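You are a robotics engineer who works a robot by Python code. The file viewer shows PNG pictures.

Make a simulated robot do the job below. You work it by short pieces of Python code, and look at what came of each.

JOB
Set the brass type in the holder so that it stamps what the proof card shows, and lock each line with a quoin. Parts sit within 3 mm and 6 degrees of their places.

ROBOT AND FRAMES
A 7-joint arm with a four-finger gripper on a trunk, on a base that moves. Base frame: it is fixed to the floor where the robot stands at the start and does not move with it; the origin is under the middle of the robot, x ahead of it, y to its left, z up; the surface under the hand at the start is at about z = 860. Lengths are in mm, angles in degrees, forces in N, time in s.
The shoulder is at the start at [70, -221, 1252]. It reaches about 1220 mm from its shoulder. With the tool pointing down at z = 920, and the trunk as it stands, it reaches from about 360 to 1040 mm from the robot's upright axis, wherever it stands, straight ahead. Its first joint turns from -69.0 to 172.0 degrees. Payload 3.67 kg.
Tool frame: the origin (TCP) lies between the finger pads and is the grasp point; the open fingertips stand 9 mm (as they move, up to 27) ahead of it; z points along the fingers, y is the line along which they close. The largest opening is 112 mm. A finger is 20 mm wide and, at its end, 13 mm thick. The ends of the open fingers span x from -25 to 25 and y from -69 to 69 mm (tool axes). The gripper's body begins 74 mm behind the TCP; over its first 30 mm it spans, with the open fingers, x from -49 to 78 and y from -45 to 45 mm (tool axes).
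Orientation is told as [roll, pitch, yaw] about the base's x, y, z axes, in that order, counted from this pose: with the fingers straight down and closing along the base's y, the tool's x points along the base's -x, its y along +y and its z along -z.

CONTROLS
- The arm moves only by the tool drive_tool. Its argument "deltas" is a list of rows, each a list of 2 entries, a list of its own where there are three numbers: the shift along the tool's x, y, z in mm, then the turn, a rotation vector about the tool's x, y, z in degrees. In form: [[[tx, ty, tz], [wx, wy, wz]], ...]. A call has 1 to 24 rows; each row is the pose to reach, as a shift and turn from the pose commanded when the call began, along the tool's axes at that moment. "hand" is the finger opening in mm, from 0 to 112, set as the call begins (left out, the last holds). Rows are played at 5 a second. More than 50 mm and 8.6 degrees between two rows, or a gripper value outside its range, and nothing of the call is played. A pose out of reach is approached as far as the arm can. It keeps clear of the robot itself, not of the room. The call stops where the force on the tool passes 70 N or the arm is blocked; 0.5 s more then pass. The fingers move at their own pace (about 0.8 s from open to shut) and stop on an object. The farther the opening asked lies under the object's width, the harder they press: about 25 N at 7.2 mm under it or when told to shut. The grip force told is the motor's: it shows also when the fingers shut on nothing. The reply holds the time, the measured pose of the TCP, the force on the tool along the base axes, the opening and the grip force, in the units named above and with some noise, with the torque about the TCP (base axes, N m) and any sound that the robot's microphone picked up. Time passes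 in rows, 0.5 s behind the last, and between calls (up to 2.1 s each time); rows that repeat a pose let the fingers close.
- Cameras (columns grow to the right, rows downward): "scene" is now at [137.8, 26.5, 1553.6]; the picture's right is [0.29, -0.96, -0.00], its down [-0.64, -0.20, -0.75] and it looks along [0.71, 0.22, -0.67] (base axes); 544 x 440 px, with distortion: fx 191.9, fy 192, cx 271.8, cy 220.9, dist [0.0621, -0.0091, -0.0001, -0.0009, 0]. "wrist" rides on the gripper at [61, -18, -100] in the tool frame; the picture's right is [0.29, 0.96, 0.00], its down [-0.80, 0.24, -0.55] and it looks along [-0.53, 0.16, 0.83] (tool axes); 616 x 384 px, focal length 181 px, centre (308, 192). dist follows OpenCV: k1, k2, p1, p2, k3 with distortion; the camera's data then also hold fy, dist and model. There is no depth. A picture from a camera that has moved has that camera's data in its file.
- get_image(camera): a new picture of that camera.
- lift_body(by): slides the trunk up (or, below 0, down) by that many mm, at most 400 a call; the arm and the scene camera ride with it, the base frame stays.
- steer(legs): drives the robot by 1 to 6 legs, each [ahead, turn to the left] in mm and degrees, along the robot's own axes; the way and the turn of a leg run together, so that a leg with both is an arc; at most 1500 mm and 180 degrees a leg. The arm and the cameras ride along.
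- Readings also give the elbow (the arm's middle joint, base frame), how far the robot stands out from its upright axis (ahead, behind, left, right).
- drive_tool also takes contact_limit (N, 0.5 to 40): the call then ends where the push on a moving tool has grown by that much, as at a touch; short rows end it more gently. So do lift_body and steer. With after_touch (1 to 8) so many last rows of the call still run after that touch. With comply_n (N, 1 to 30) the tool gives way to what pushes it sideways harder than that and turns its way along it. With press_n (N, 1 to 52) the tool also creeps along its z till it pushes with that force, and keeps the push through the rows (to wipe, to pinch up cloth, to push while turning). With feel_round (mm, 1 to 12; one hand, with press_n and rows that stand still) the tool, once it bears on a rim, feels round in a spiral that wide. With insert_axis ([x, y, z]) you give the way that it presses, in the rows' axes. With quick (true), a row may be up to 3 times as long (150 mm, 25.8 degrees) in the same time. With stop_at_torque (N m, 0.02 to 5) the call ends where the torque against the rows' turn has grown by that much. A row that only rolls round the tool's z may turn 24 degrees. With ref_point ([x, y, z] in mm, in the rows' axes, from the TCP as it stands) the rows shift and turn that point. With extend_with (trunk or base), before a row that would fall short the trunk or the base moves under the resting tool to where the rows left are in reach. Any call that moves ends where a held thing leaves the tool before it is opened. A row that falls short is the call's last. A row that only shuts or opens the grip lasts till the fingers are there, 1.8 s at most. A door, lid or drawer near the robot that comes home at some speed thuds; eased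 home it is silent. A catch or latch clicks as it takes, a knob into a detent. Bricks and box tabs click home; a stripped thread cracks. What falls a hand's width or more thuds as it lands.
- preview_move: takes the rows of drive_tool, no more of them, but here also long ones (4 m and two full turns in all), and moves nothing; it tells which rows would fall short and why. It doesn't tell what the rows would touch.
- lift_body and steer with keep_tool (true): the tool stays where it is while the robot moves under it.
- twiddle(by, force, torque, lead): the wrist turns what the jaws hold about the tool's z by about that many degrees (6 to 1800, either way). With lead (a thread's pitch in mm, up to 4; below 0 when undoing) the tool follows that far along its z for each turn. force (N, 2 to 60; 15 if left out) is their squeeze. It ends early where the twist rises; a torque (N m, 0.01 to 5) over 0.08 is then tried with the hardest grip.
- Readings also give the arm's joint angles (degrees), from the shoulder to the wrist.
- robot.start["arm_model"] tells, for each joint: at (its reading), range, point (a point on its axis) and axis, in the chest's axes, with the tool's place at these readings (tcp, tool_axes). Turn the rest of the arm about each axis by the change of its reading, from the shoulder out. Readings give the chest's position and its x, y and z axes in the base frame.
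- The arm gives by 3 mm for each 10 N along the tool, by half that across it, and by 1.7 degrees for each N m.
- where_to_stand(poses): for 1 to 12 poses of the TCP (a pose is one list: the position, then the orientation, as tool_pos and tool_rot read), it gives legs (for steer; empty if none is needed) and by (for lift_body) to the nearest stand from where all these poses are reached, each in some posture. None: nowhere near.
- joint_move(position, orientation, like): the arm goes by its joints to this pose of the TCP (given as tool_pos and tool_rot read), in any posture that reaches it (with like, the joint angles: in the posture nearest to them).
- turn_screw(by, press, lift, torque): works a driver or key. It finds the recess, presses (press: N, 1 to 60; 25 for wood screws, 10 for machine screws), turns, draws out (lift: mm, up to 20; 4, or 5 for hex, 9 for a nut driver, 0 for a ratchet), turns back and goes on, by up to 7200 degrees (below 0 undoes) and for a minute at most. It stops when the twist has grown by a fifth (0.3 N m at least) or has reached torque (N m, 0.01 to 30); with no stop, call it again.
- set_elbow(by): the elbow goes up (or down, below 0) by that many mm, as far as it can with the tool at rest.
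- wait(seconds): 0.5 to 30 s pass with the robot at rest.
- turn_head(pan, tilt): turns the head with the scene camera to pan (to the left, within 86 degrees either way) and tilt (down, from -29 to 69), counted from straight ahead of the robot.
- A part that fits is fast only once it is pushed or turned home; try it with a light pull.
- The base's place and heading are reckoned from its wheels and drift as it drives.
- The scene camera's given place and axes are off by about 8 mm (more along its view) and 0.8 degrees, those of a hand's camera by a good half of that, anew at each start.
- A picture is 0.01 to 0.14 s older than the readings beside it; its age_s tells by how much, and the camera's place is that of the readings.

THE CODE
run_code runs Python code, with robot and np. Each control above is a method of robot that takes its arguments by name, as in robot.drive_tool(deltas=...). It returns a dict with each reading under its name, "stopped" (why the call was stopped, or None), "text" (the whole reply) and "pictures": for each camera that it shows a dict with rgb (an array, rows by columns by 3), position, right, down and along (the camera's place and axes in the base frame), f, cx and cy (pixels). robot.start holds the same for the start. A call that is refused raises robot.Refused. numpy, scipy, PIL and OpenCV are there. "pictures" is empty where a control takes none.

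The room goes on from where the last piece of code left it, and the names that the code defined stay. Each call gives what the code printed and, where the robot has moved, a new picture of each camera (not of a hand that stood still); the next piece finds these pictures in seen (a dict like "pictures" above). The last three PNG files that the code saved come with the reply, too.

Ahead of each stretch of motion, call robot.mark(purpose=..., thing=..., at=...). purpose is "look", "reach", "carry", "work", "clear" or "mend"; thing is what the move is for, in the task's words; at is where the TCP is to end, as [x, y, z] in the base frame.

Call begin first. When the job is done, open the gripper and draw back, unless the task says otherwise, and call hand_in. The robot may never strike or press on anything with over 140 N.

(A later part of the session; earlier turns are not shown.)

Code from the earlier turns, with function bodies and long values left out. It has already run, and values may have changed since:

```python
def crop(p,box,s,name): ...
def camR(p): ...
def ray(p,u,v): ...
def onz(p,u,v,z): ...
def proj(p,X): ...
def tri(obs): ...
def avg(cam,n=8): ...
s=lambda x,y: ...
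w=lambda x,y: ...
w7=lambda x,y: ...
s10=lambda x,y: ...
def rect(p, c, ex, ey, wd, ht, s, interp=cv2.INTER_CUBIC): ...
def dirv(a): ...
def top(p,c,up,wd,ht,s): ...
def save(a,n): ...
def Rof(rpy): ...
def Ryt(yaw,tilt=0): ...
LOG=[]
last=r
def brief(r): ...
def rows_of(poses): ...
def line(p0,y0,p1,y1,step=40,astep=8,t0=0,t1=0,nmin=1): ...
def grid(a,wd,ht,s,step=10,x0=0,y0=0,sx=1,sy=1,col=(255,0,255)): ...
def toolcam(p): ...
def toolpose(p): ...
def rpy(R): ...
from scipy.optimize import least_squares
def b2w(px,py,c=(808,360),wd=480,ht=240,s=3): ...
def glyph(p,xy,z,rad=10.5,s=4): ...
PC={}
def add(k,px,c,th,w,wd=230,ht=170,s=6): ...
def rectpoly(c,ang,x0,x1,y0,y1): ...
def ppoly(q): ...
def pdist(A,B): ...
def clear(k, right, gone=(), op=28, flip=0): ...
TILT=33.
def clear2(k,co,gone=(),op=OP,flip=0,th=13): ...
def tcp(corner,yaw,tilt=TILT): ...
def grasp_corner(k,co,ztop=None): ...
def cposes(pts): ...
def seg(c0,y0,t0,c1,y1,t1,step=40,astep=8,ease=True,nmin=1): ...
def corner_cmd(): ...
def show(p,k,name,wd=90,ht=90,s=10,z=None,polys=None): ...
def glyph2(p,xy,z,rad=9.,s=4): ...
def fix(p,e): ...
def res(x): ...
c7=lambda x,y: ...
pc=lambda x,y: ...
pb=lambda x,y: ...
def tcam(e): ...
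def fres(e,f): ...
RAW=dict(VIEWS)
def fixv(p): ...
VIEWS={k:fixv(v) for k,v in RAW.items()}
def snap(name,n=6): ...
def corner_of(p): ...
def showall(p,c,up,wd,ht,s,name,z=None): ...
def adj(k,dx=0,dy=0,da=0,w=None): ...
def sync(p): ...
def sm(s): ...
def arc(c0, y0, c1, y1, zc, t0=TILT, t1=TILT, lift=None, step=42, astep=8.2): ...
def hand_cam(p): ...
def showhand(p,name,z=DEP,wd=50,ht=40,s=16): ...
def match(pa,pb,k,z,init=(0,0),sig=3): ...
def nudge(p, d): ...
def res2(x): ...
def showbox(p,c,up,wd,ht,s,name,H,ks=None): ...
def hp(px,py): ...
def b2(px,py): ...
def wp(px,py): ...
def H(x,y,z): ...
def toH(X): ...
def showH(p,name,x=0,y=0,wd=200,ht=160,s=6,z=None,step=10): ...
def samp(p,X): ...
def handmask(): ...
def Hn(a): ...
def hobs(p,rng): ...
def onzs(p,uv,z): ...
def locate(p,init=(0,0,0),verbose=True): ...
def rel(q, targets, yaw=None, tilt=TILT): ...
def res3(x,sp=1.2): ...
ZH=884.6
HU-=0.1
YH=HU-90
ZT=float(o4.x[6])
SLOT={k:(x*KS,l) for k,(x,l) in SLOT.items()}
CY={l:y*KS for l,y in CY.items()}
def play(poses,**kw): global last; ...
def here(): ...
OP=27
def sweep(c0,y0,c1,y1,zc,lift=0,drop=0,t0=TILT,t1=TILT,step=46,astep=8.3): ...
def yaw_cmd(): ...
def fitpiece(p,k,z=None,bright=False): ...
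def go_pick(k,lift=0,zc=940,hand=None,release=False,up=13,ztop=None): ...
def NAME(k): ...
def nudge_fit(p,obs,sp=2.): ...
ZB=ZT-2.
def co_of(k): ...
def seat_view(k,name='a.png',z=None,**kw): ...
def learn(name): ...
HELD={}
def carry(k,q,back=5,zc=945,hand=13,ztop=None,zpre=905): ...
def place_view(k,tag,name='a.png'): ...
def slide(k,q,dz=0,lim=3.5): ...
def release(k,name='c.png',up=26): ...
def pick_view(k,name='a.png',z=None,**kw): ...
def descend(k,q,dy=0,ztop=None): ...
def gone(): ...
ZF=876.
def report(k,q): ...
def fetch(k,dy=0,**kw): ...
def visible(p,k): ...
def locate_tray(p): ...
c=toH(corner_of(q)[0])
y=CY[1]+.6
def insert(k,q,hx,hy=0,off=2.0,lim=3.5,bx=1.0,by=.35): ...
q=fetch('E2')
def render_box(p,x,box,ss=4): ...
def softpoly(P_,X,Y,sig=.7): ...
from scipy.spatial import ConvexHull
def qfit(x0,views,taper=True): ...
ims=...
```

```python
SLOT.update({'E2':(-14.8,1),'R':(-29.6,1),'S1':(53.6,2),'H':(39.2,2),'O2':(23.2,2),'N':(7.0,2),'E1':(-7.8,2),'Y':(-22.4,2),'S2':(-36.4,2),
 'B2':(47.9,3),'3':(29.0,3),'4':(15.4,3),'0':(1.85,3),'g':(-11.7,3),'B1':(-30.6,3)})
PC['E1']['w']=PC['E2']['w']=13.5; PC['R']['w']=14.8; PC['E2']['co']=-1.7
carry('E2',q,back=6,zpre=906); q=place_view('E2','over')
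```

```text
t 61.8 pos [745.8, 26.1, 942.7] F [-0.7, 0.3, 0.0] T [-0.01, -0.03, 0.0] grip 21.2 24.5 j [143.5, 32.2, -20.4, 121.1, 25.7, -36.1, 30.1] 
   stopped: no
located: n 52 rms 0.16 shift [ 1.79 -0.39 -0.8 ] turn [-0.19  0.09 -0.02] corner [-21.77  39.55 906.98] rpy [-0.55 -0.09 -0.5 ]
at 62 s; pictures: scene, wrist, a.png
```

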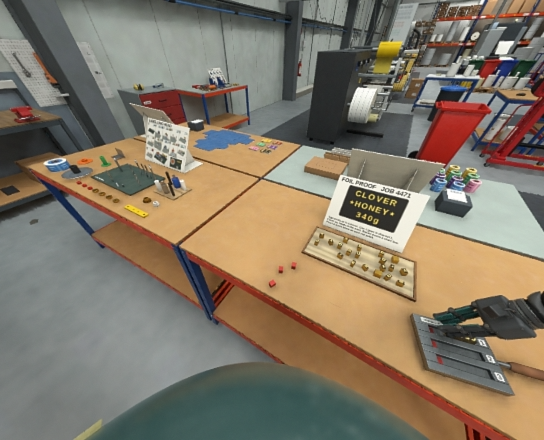

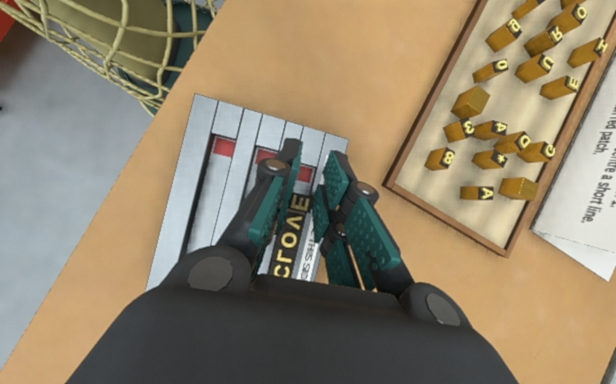

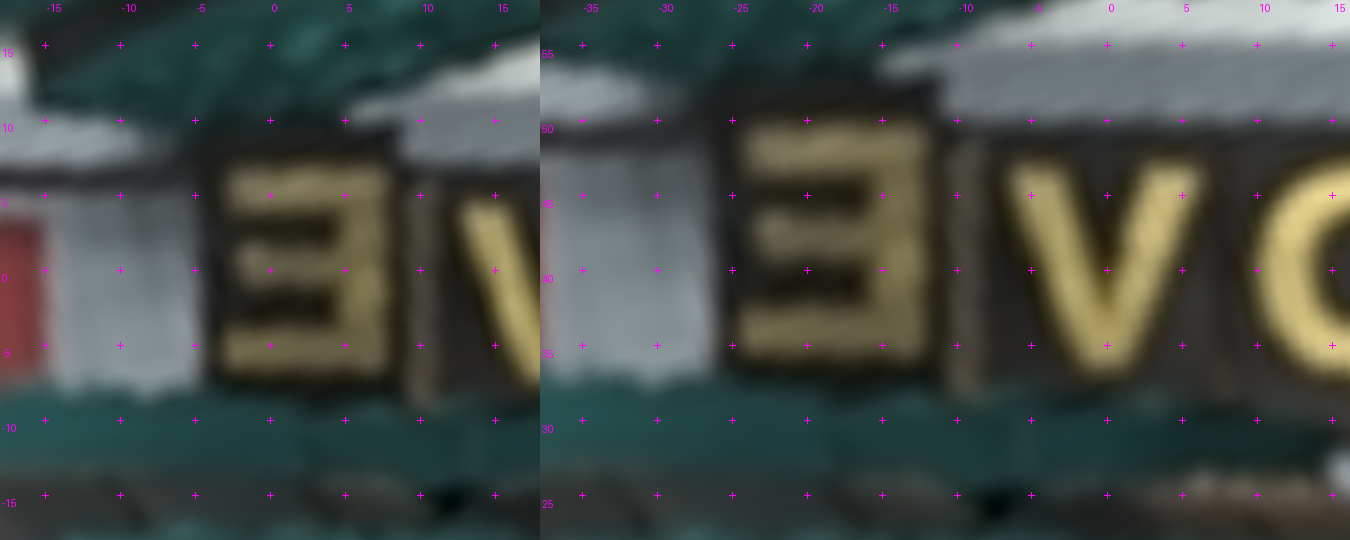

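```python
insert('E2',q,2.1,bx=.9,by=.55); q=place_view('E2','in'); report('E2',q)
```

```text
t 63.9 pos [750.6, 21.7, 922.3] F [-0.3, 0.8, 0.3] T [0.02, 0.03, 0.02] grip 21.2 24.3 j [141.0, 33.7, -19.5, 119.7, 25.4, -35.2, 29.0] 
   stopped: stopped in row 6: the force on the tool changed by as much as was asked; the commanded pos
located: n 61 rms 0.13 shift [-0.04 -0.35  0.67] turn [-0.23 -0.01 -0.12] corner [-16.73  40.15 886.69] rpy [-0.36 -0.17  0.07]
E2 centre now -14.6 want -14.8, y off 0.1, bottom 876.0
at 64 s; pictures: scene, wrist, a.png
```

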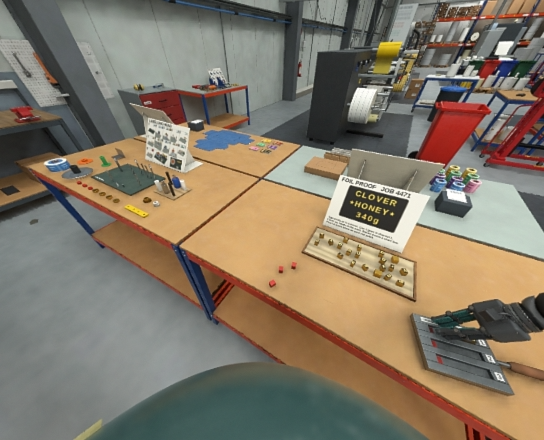

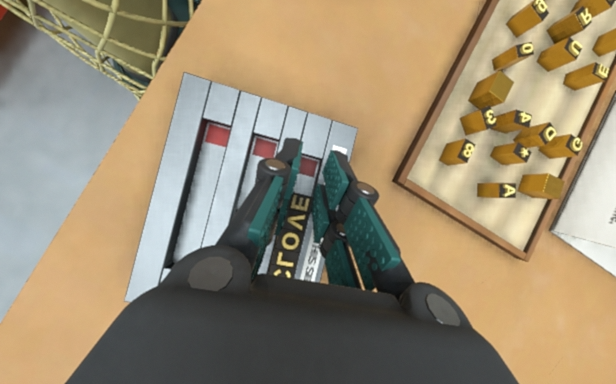

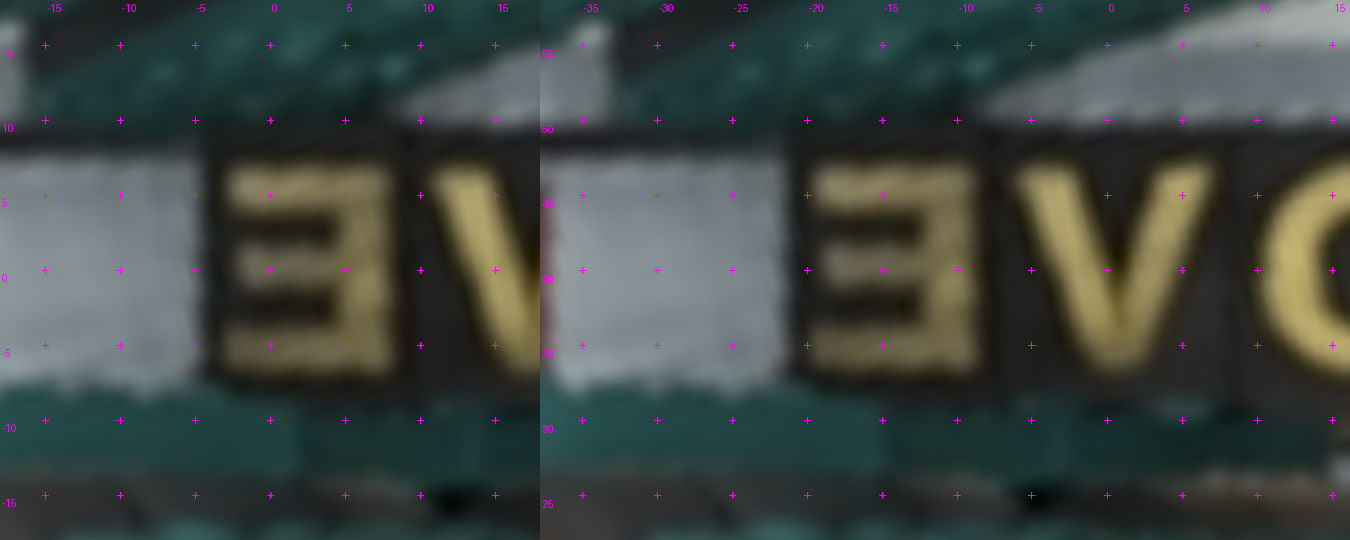

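```python
release('E2'); q=fetch('R')
```

```text
t 65.4 pos [752.0, 22.2, 948.9] F [-0.7, -0.7, 0.9] T [0.01, 0.02, -0.01] grip 27.4 0.0 j [144.1, 32.0, -21.1, 120.7, 25.3, -37.1, 30.0] 
   stopped: no
located: n 58 rms 0.15 shift [ 0.06 -0.73  1.16] turn [-0.3  -0.02 -0.08] corner [-16.63  39.88 913.9 ] rpy [-0.36 -0.21  0.01]
t 68.1 pos [786.7, 383.8, 942.4] F [-1.4, -0.3, 0.0] T [0.03, 0.01, 0.0] grip 27.4 0.0 j [129.0, 16.0, 10.8, 108.3, 57.5, -13.4, 58.6] 
   stopped: no
tray located by ['N', 'U', 'O2', 'F'] rms 0.09 [ 1.13 -0.68 -0.93 -0.08  0.01 -0.04]
R moved [-0.86  0.61] turn -0.3 width seen 15.0 [-0.1  0.2  0.2 -0.1] [ 0.3 -0.1  0.2  0.1] [0.  0.  0.1] | corner rel [  1.23   3.5  906.47] vs cmd [ 2.65  0.52 -1.4 ]
fit ok True clearance (11.5, 'S2')
t 69.1 pos [781.4, 385.3, 913.6] F [0.9, 0.6, 0.1] T [0.0, -0.02, 0.03] grip 27.4 0.0 j [125.6, 18.6, 13.5, 108.0, 57.7, -10.0, 55.9] 
   stopped: no
tray located by ['N', 'O2', 'R', 'H', 'F', 'Y'] rms 0.05 [-0.27 -1.65  0.35 -0.01  0.01 -0.07]
corner rel [ 1.05 -0.83 12.61] want 0.8 11.2 yaw err 0.0
at 69 s; pictures: scene, wrist, c.png, a.png, b.png
```

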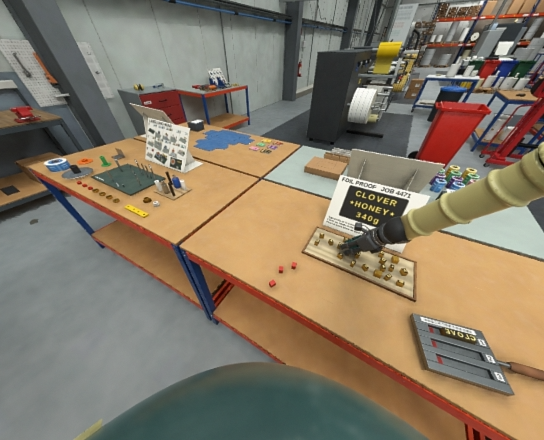

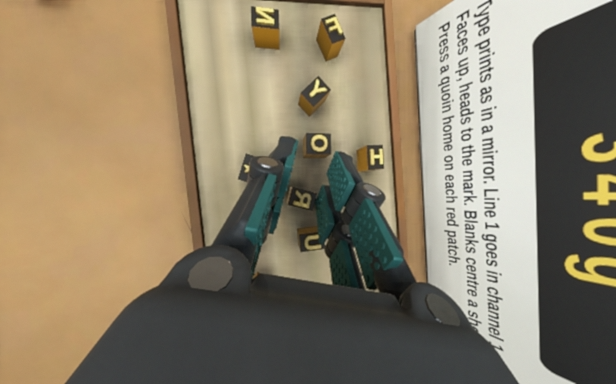

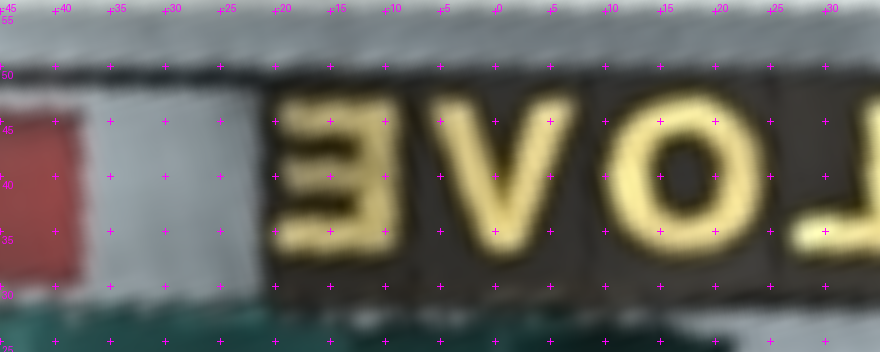

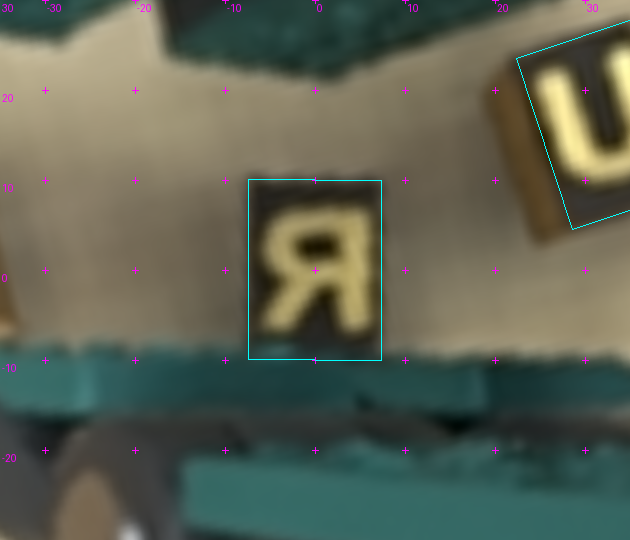

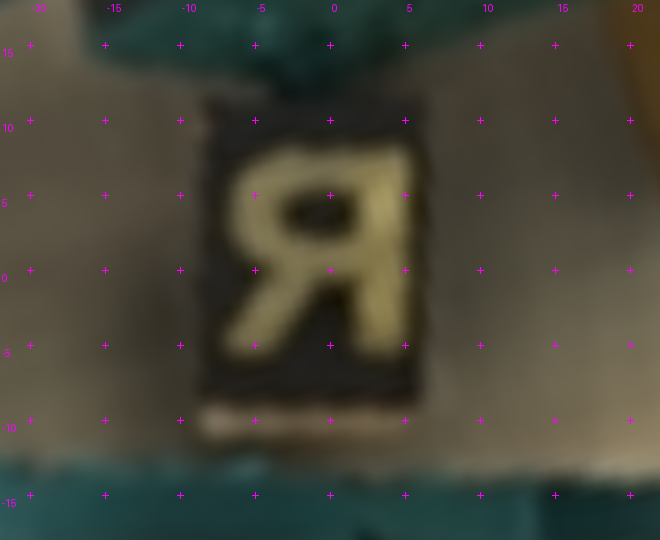

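```python
def carry(k,q,hx,back=6,zc=945,hand=13,ztop=None,zpre=906,fixv_=(0,0,0)):
    cc,_=corner_of(q); HELD['dep']=(ztop or ZT)-cc[2]-.5*fixv_[2]; HELD['x']=hx
    x,l=SLOT[k]; tgt=H(x-hx-back,CY[l]+.3,zpre); o=PC[k]
    robot.mark(purpose="carry",thing=NAME(k),at=tcp(H(x-hx,CY[l],887),YH)[0].round().tolist())
    c0=corner_cmd()+fixv_[0]*dirv(o['phi']-90)+fixv_[1]*dirv(o['phi'])+[0,0,fixv_[2]]
    pts=[(c0,yaw_cmd(),TILT)]+sweep(c0,yaw_cmd(),tgt,YH,zc,lift=34,drop=16)
    P_=cposes(pts); kw=dict(hand=hand)
    while P_: play(P_[:24],**kw); P_=P_[24:]; kw={}
    o['gone']=True
carry('R',q,-.6,fixv_=(-1,.6,1)); q=place_view('R','over')
```

```text
t 72.1 pos [742.6, 38.2, 939.1] F [-0.4, 0.0, -0.3] T [0.01, 0.01, 0.0] grip 21.3 24.8 j [142.9, 32.3, -18.9, 121.4, 25.8, -34.9, 31.2] 
   stopped: no
located: n 45 rms 0.13 shift [1.35 0.34 0.23] turn [-0.17  0.15 -0.22] corner [-33.6   42.53 904.55] rpy [-0.8   0.07 -0.98]
at 72 s; pictures: scene, wrist, a.png
```

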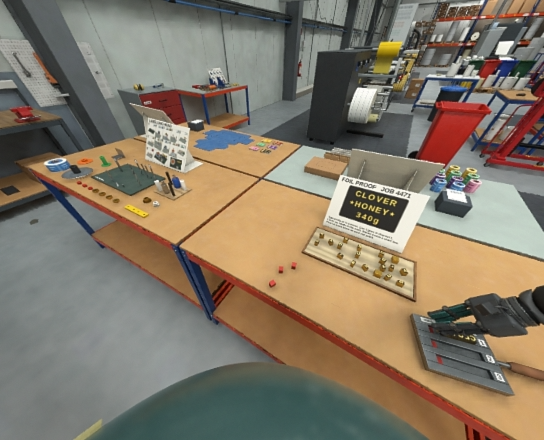

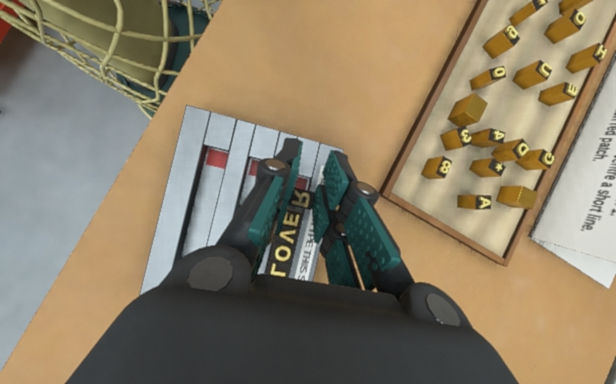

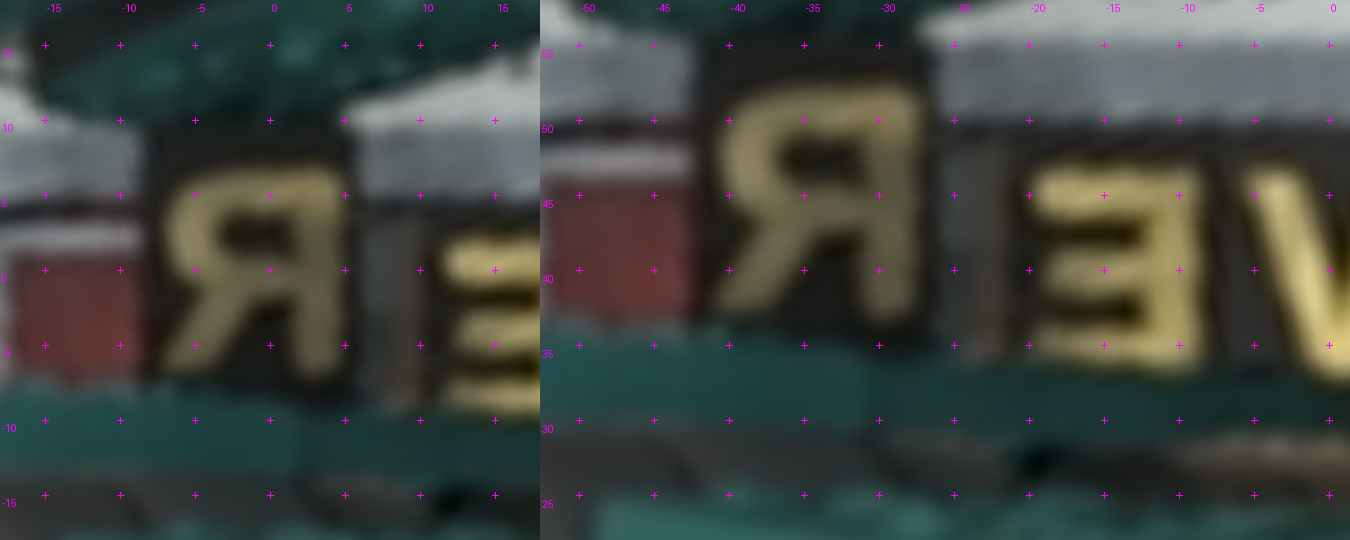

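```python
def insert(k,q,hx,hy=0,off=2.0,lim=6,bx=1.0,y0=.3):
    HELD['x']=hx; x,l=SLOT[k]; x+=bx-hx; c=toH(corner_of(q)[0]); y=CY[l]-hy+y0; y-=np.clip(.5*(c[1]-y),-.4,.4); zs=ZF+22-HELD['dep']
    yw=yaw_cmd()-np.clip(corner_of(q)[1][2]-YH,-1.5,1.5)*.6
    return play(rel(q,[H(x-off,y,zs+13),H(x-off,y,zs+9.5),H(x-off,y,zs+6.5),H(x-1,y,zs+3.5),H(x-.2,y,zs+1.3),H(x,y,zs-.2)],yaw=yw),contact_limit=lim)
HELD['dep']=12.3; SLOT['R']=(-29.4,1)
insert('R',q,-1.4); q=place_view('R','in'); report('R',q)
```

```text
t 73.7 pos [743.6, 31.1, 921.7] F [1.4, 2.1, 0.8] T [0.06, -0.03, -0.04] grip 21.3 24.1 j [141.0, 33.8, -18.4, 120.6, 25.2, -34.0, 29.8] 
   stopped: no
located: n 50 rms 0.14 shift [ 0.38  0.11 -0.03] turn [-0.21  0.02 -0.01] corner [-28.16  40.02 887.17] rpy [-0.44 -0.05  0.15]
R centre now -29.6 want -29.4, y off -0.0, bottom 877.5
at 74 s; pictures: scene, wrist, a.png
```

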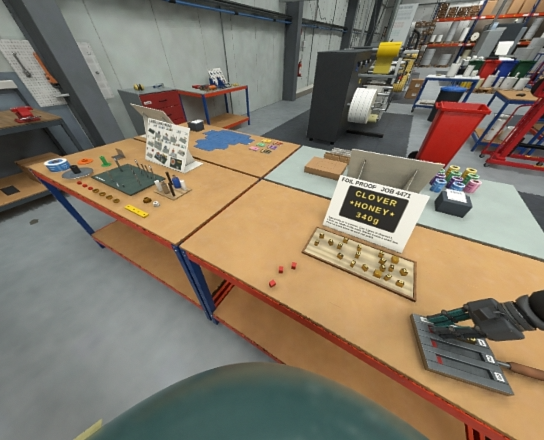

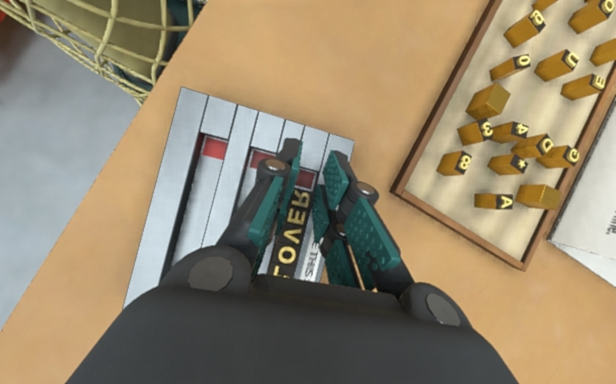

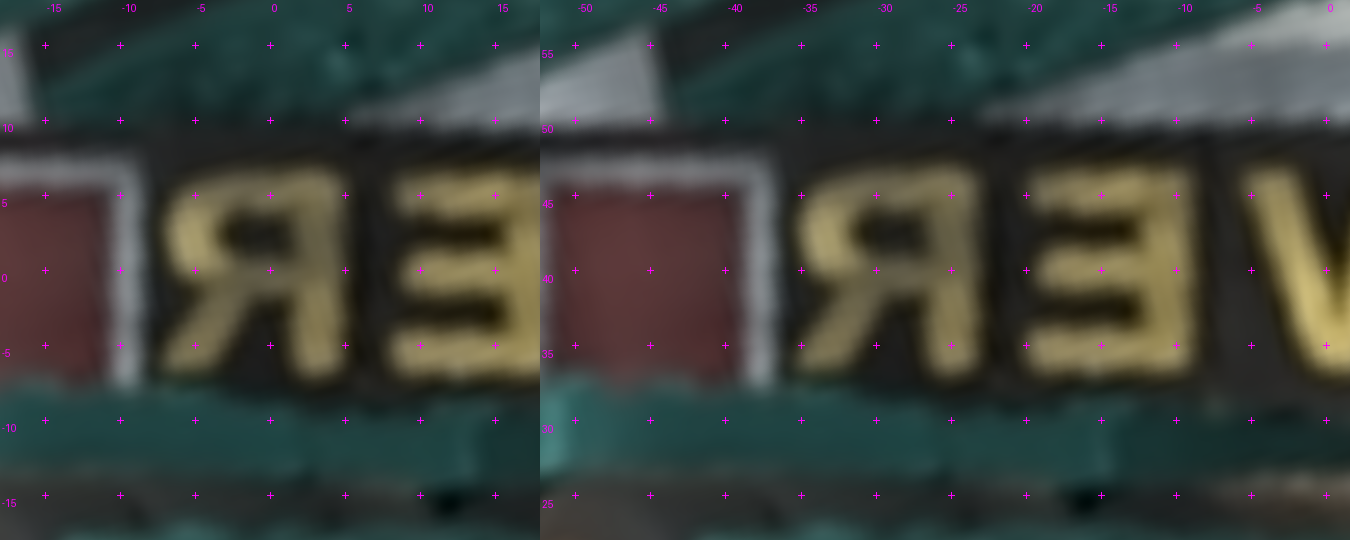

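```python
release('R')
G=gone()
for k,gn in [('S1',G),('S2',G),('B2',G+['S1','S2','H','O2','N','E1','Y']),('4',G+['S1','S2','H','O2','N','E1','Y','B2','3'])]:
    print(k,'std',round(co_of(k),1),[(co,clear2(k,co,gn,op=27)) for co in range(-5,7,2)])
q=locate_tray(VIEWS['atO1'])
showall(VIEWS['c1'],[830,250],23.6,170,150,7,'a.png',z=ZB)
```

```text
t 75.0 pos [742.9, 31.5, 947.1] F [0.3, 0.6, 0.6] T [0.0, 0.02, 0.01] grip 27.4 0.0 j [144.0, 32.1, -19.9, 121.5, 25.1, -35.9, 30.8] 
   stopped: no
located: n 45 rms 0.14 shift [-0.1  -0.76  1.05] turn [-0.2   0.1  -0.23] corner [-28.8   39.12 913.57] rpy [-0.38 -0.08  0.06]
S1 std -0.6 [(-5, (-2.3, '4')), (-3, (-0.3, '4')), (-1, (1.7, '4')), (1, (3.7, '4')), (3, (5.7, '4')), (5, (7.7, '4'))]
S2 std -0.6 [(-5, (23.1, 'g')), (-3, (22.7, 'g')), (-1, (22.3, 'g')), (1, (21.9, 'g')), (3, (21.6, 'g')), (5, (21.2, 'g'))]
B2 std 5.9 [(-5, (5.2, '4')), (-3, (3.3, '4')), (-1, (1.5, '4')), (1, (-0.4, '4')), (3, (-1.7, '4')), (5, (-1.7, '4'))]
4 std -0.1 [(-5, (2.1, 'D')), (-3, (0.8, 'D')), (-1, (-0.5, 'D')), (1, (-1.8, 'D')), (3, (-3.1, 'D')), (5, (-4.2, 'D'))]
tray located by ['S2', 'g', 'U', '0', 'O2', 'H'] rms 0.05 [ 0.39  0.55 -0.68  0.    0.01 -0.06]
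at 75 s; pictures: scene, wrist, c.png, a.png
```

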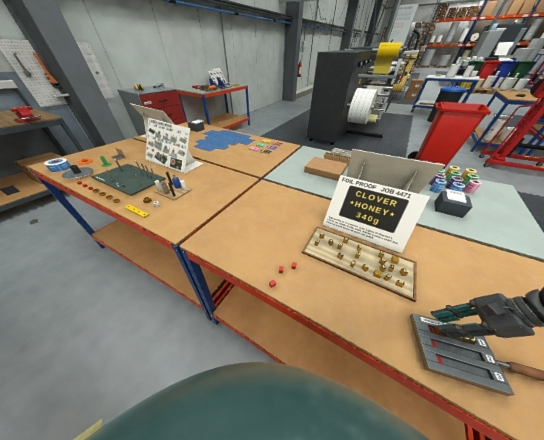

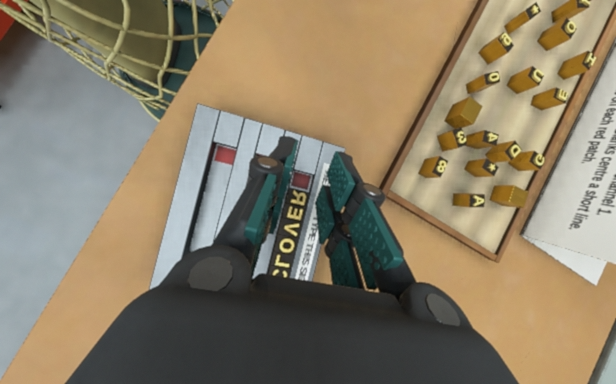

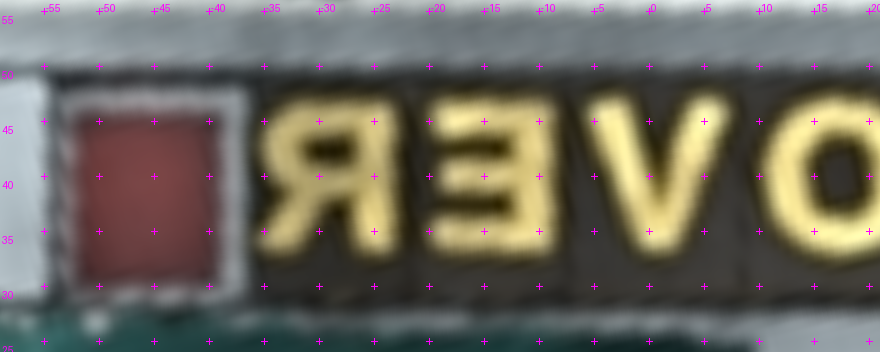

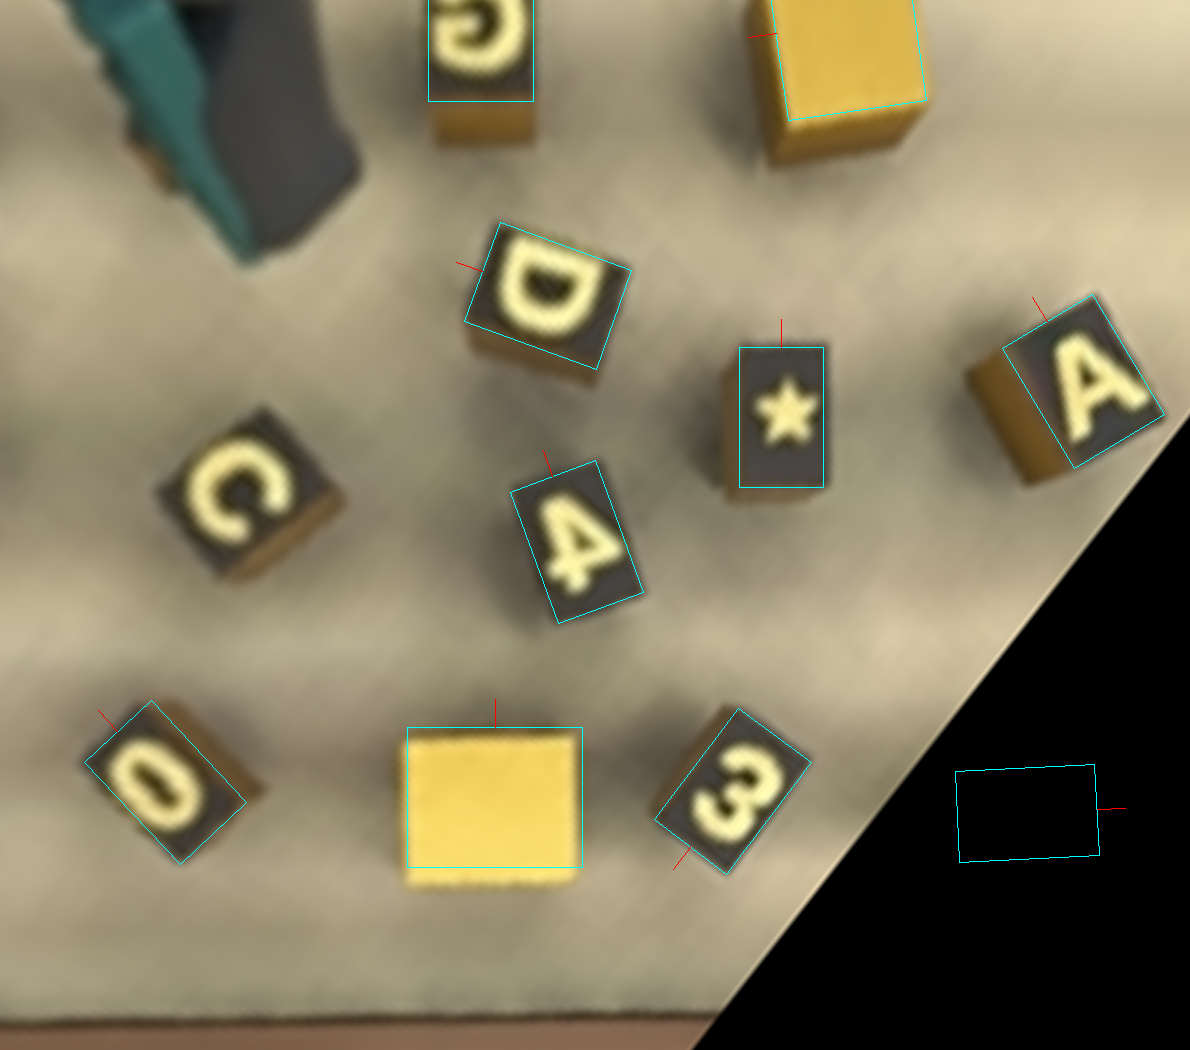

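```python
adj('B2',-.8,-2.0); PC['B2']['w']=PC['B1']['w']=24
DEP=10.8; PC['S1']['co']=1.; PC['S1']['w']=PC['S2']['w']=12.2
def clear2(k,co,gone=(),op=OP,flip=0,th=13,dy=0):
    q=PC[k]; m=(99,'')
    for y0,y1 in((op/2+dy,op/2+th+dy),(-op/2-th+dy,-op/2+dy)):
        F=rectpoly(q['xy'],q['phi']-90+flip,co-17,co+7,y0,y1)
        for j,o in PC.items():
            if j!=k and j not in gone: m=min(m,(round(float(pdist(F,ppoly(o))),1),j))
    return m
q=fetch('S1')
```

```text
t 77.7 pos [853.1, 235.8, 941.0] F [-0.6, -0.1, -0.3] T [-0.01, -0.03, 0.0] grip 27.4 0.0 j [131.2, 21.6, -4.0, 104.3, 41.3, -34.6, 48.8] 
   stopped: no
tray located by ['g', 'E1', 'U', 'A', '0', 'H'] rms 0.09 [ 0.23 -0.27 -0.66 -0.03  0.03 -0.11]
S1 moved [ 0.75 -0.47] turn 0.5 width seen 12.6 [0.3 0.1 0.2 0.2] [0.1 0.2 0.1 0.3] [0. 0. 0.] | corner rel [  0.52   0.34 906.23] vs cmd [ 0.87  0.11 -1.64]
fit ok True clearance (4.7, '4')
t 79.0 pos [854.4, 235.5, 914.6] F [0.1, -0.6, 0.5] T [0.02, -0.01, -0.01] grip 27.4 0.1 j [128.2, 22.6, -2.8, 103.0, 41.0, -33.7, 47.0] 
   stopped: no
tray located by ['E1', 'U', 'G', 'S1', 'A', '0'] rms 0.11 [ 0.53  0.63  0.24 -0.05 -0.   -0.05]
corner rel [ 1.25  0.97 12.01] want 1.0 10.8 yaw err 0.0
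at 79 s; pictures: scene, wrist, a.png, b.png
```

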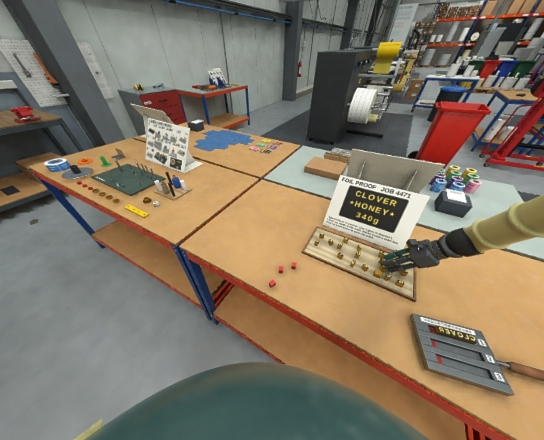

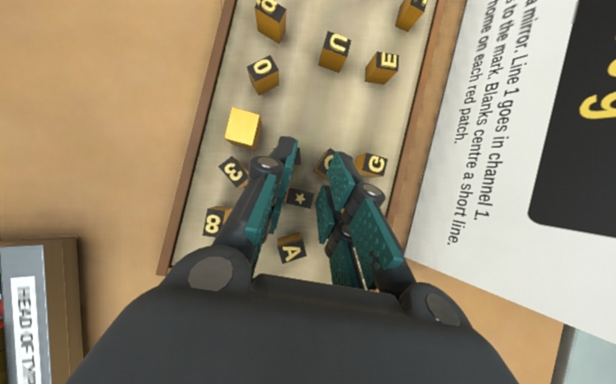

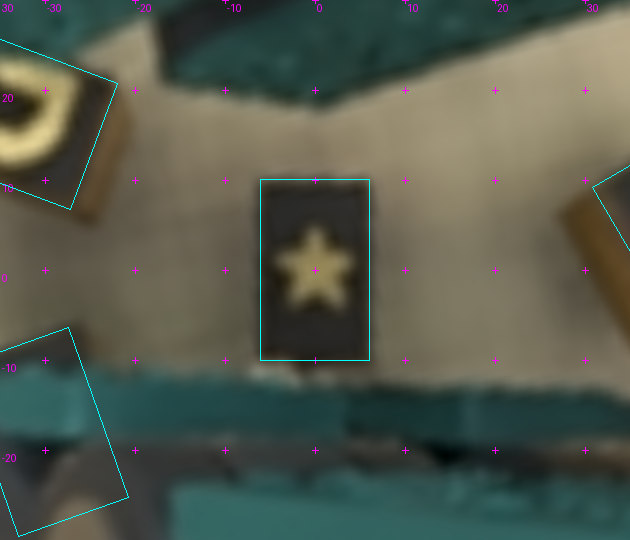

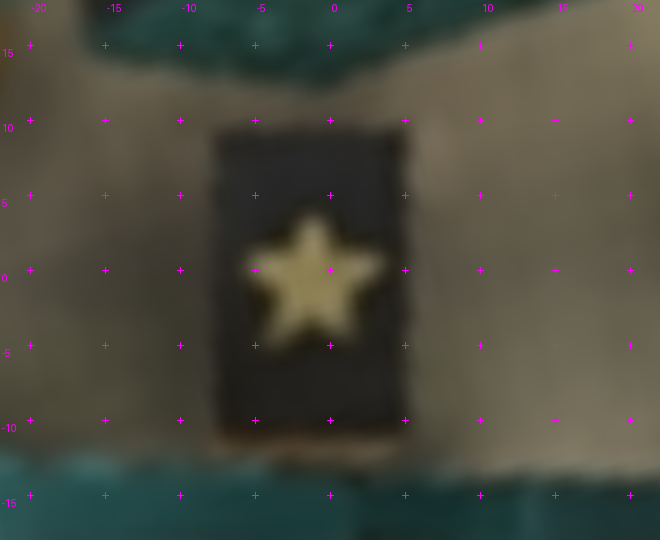

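```python
def carry(k,q,hx,back=6,zc=945,hand=13,ztop=None,zpre=906):
    cc,_=corner_of(q); HELD['dep']=(ztop or ZT)-cc[2]; HELD['x']=hx
    x,l=SLOT[k]; tgt=H(x-hx-back,CY[l],zpre); o=PC[k]
    robot.mark(purpose="carry",thing=NAME(k),at=tcp(H(x-hx,CY[l],887),YH)[0].round().tolist())
    P_=[here()]+cposes(sweep(corner_cmd(),yaw_cmd(),tgt,YH,zc,lift=34,drop=18)); kw=dict(hand=hand)
    while P_: play(P_[:24],**kw); P_=P_[24:]; kw={}
    o['gone']=True
PC['S1']['w']=PC['S2']['w']=12.6
carry('S1',q,-1.3); q=place_view('S1','over')
```

```text
t 82.4 pos [762.6, -55.7, 937.8] F [0.3, -0.1, -0.1] T [0.0, 0.02, 0.01] grip 13.0 0.1 j [146.3, 36.2, -28.7, 118.7, 21.3, -40.3, 26.9] 
   stopped: stopped in row 12: the held thing left the tool; the commanded pose is now the measured on
located: n 75 rms 0.22 shift [-0.93 -0.33  1.72] turn [-0.05 -0.26 -0.14] corner [ 49.93  -1.22 905.33] rpy [-0.37  0.13 -0.72]
at 82 s; pictures: scene, wrist, a.png
```

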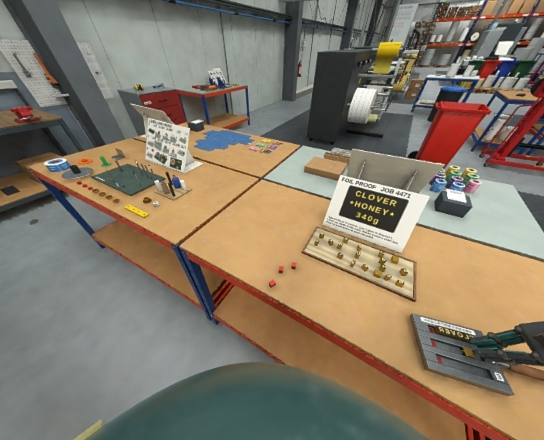

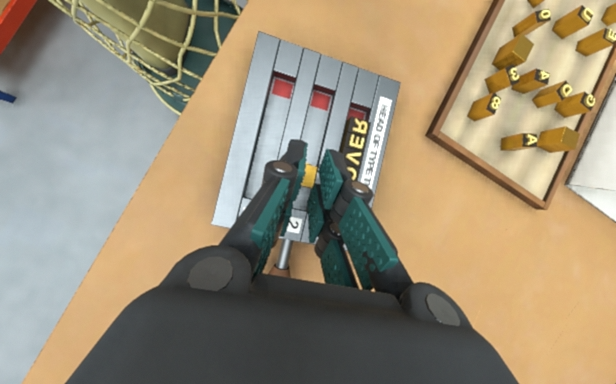

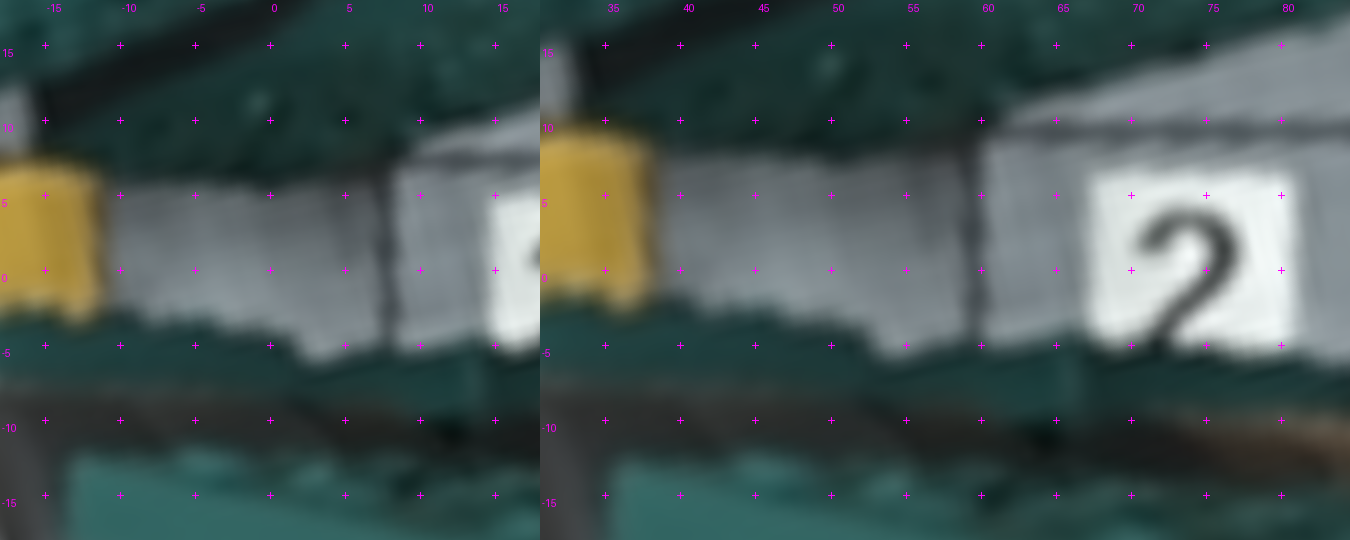

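```python
print(last['text'])
showH(q,'a.png',10,10,wd=150,ht=110,s=8,z=ZH+6)
S3=avg('scene',12); crop(S3,(430,305,510,375),14,'b.png')
```

```text
t: 82.4
tool_pos: [762.6, -55.7, 937.8]
tool_rot: [-0.6, 33.3, -51.2]
wrist_force: [0.3, -0.1, -0.1]
wrist_torque: [0.0, 0.02, 0.01]
grip_width: 13.0
grip_force: 0.1
joint angles: [146.3, 36.2, -28.7, 118.7, 21.3, -40.3, 26.9]
elbow: [678.3, -201.9, 1575.7]
joints allow a turn about the tool's z of: [180.0, -250.0]
trunk travel left (down, up): [-701.0, 139.0]
robot x, y, heading: [91.5, 33.1, 37.3]
stands out: [551.0, 280.0, 300.0, 662.0]
chest position: [92.6, 29.8, 1253.6]
chest axes: [[0.7952, 0.6063, -0.0005], [-0.6063, 0.7952, 0.0012], [0.0011, -0.0006, 1.0]]
head pan, tilt: [17.1, 41.8]
stopped in row 12: the held thing left the tool; the commanded pose is now the measured one
at 82 s; pictures: a.png, b.png
```

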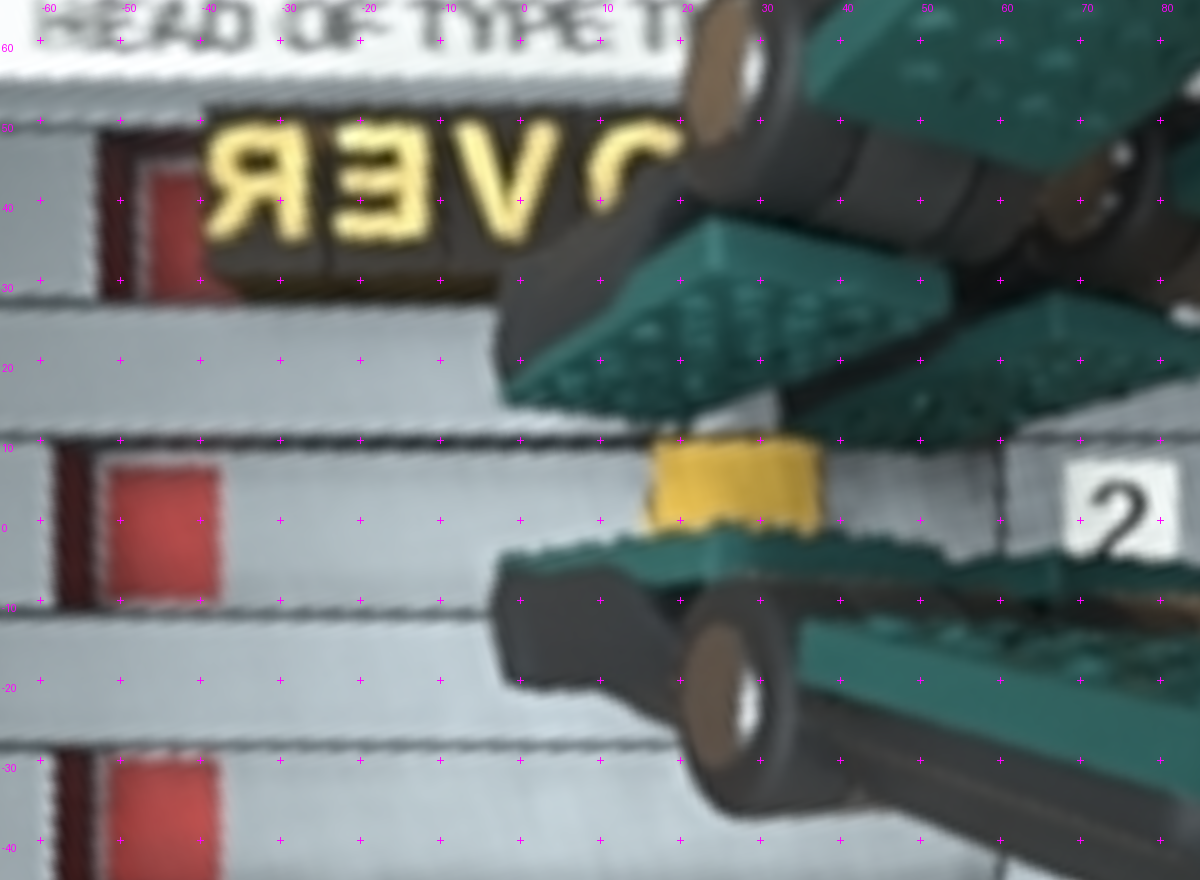

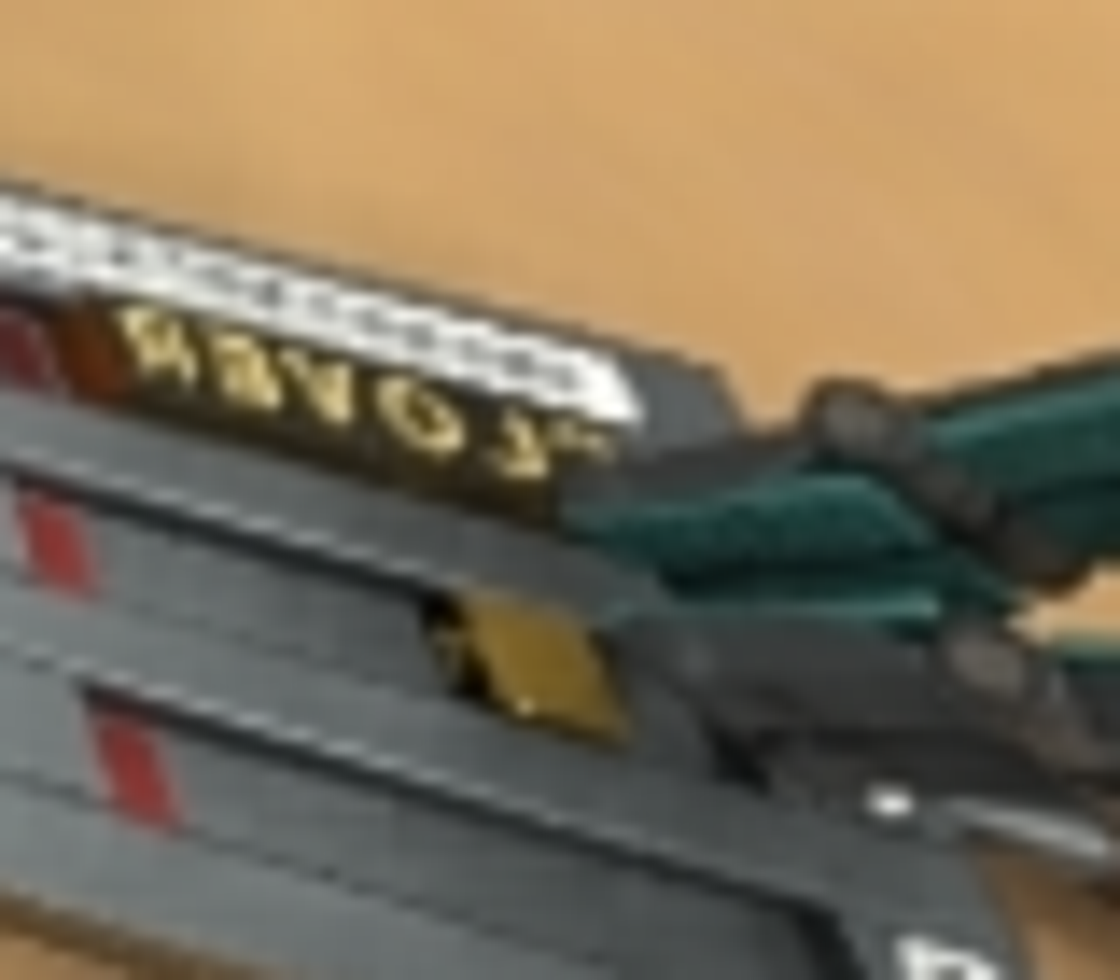

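```python
VIEWS['overS1']=q
showbox(q,[820,260],23.6,220,170,5,'a.png',22)
for k in ['3','4','8','A','D','G','0']:
    d,sc=match(VIEWS['c5'],q,k,ZT); print(k,d,round(sc,2))
for L_ in LOG[-4:]: print(L_['t'],L_['joint angles'],L_['elbow'])
```

```text
3 [-0.11  0.79] 0.96
4 [0.24 1.13] 0.99
8 [0.1  0.97] 0.97
A [0.52 1.32] 0.98
D [0.59 1.71] 0.9
G [0.73 1.98] 0.99
0 [-0.66  1.  ] 0.21
75.0 [144.0, 32.1, -19.9, 121.5, 25.1, -35.9, 30.8] [682.7, -159.0, 1582.0]
77.7 [131.2, 21.6, -4.0, 104.3, 41.3, -34.6, 48.8] [705.7, -23.9, 1545.3]
79.0 [128.2, 22.6, -2.8, 103.0, 41.0, -33.7, 47.0] [720.5, -20.9, 1521.3]
82.4 [146.3, 36.2, -28.7, 118.7, 21.3, -40.3, 26.9] [678.3, -201.9, 1575.7]
at 82 s; pictures: a.png
```

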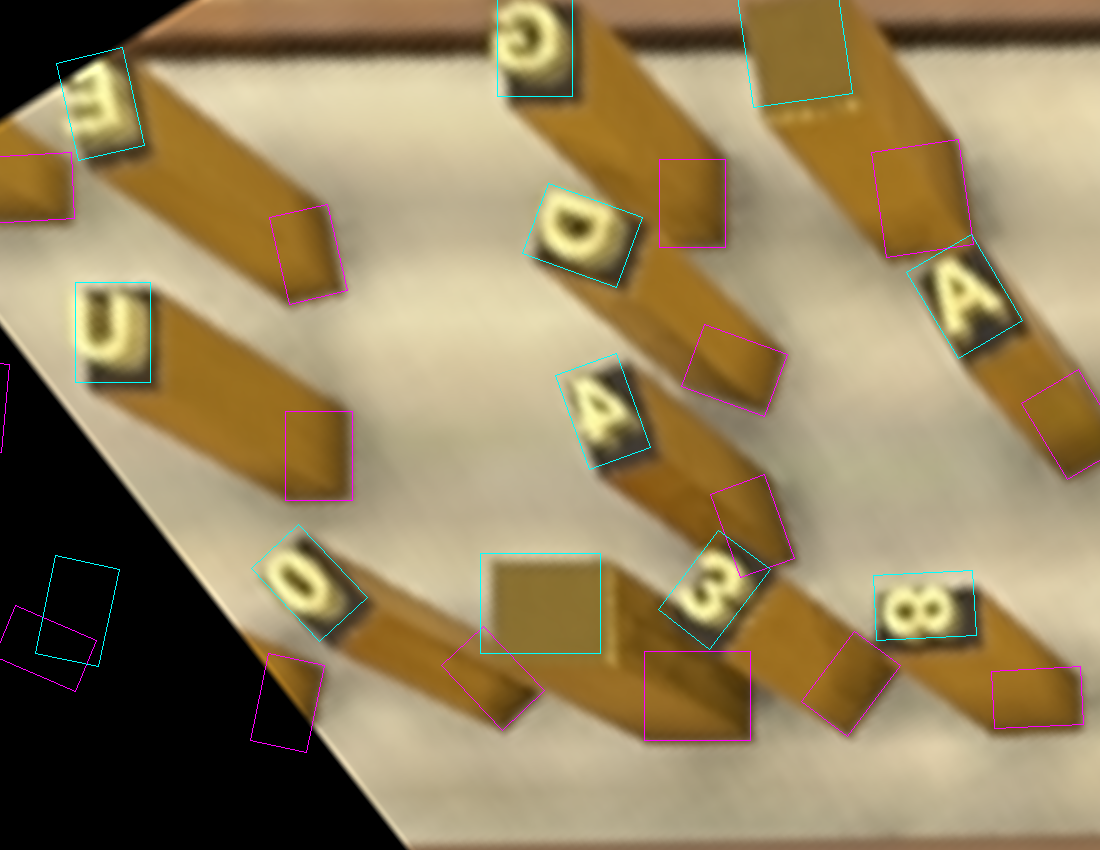

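```python
print(robot.preview_move(deltas=rows_of([tcp(H(29,.5,886),YH,2),tcp(H(29,.5,915),YH,2),tcp(H(50,.5,915),YH,70),tcp(H(52,.5,886),YH,70)]))['text'])
robot.mark(purpose="mend",thing="type star",at=tcp(H(29,.5,886),YH,2)[0].round().tolist())
sync(fixv(RAW['overS1'])); c0=corner_cmd(); off=c0-corner_of(q)[0]; c1=H(29,.5,903)+off
y0=yaw_cmd()
pts=[(c0+(c1-c0)*a+[0,0,b],y0+(YH-y0)*a,TILT+(2-TILT)*a) for a,b in[(.12,3),(.35,6),(.6,7),(.82,5),(.96,2),(1,0)]]
play(cposes(pts),hand=OP)
p=snap('m1'); q=locate(p)
showH(q,'a.png',25,0,wd=70,ht=50,s=14,z=889,step=5)
save(grid(rect(q,H(16.5,0,883),-dirv(HU),[0,0,1],36,30,16),36,30,16,step=5,y0=883,sx=-1),'b.png')
```

```text
every row is in reach
t 84.1 pos [739.5, -25.6, 928.4] F [0.4, 0.0, -0.1] T [0.02, 0.0, 0.01] grip 27.0 0.0 j [141.8, 16.2, -23.2, 131.5, 26.2, -9.4, 34.0] 
   stopped: no
located: n 66 rms 0.10 shift [-1.01  0.59 -0.66] turn [-0.15 -0.06  0.02] corner [ 30.23   0.26 902.61] rpy [ -0.01 -31.24   0.03]
at 84 s; pictures: scene, wrist, a.png, b.png
```

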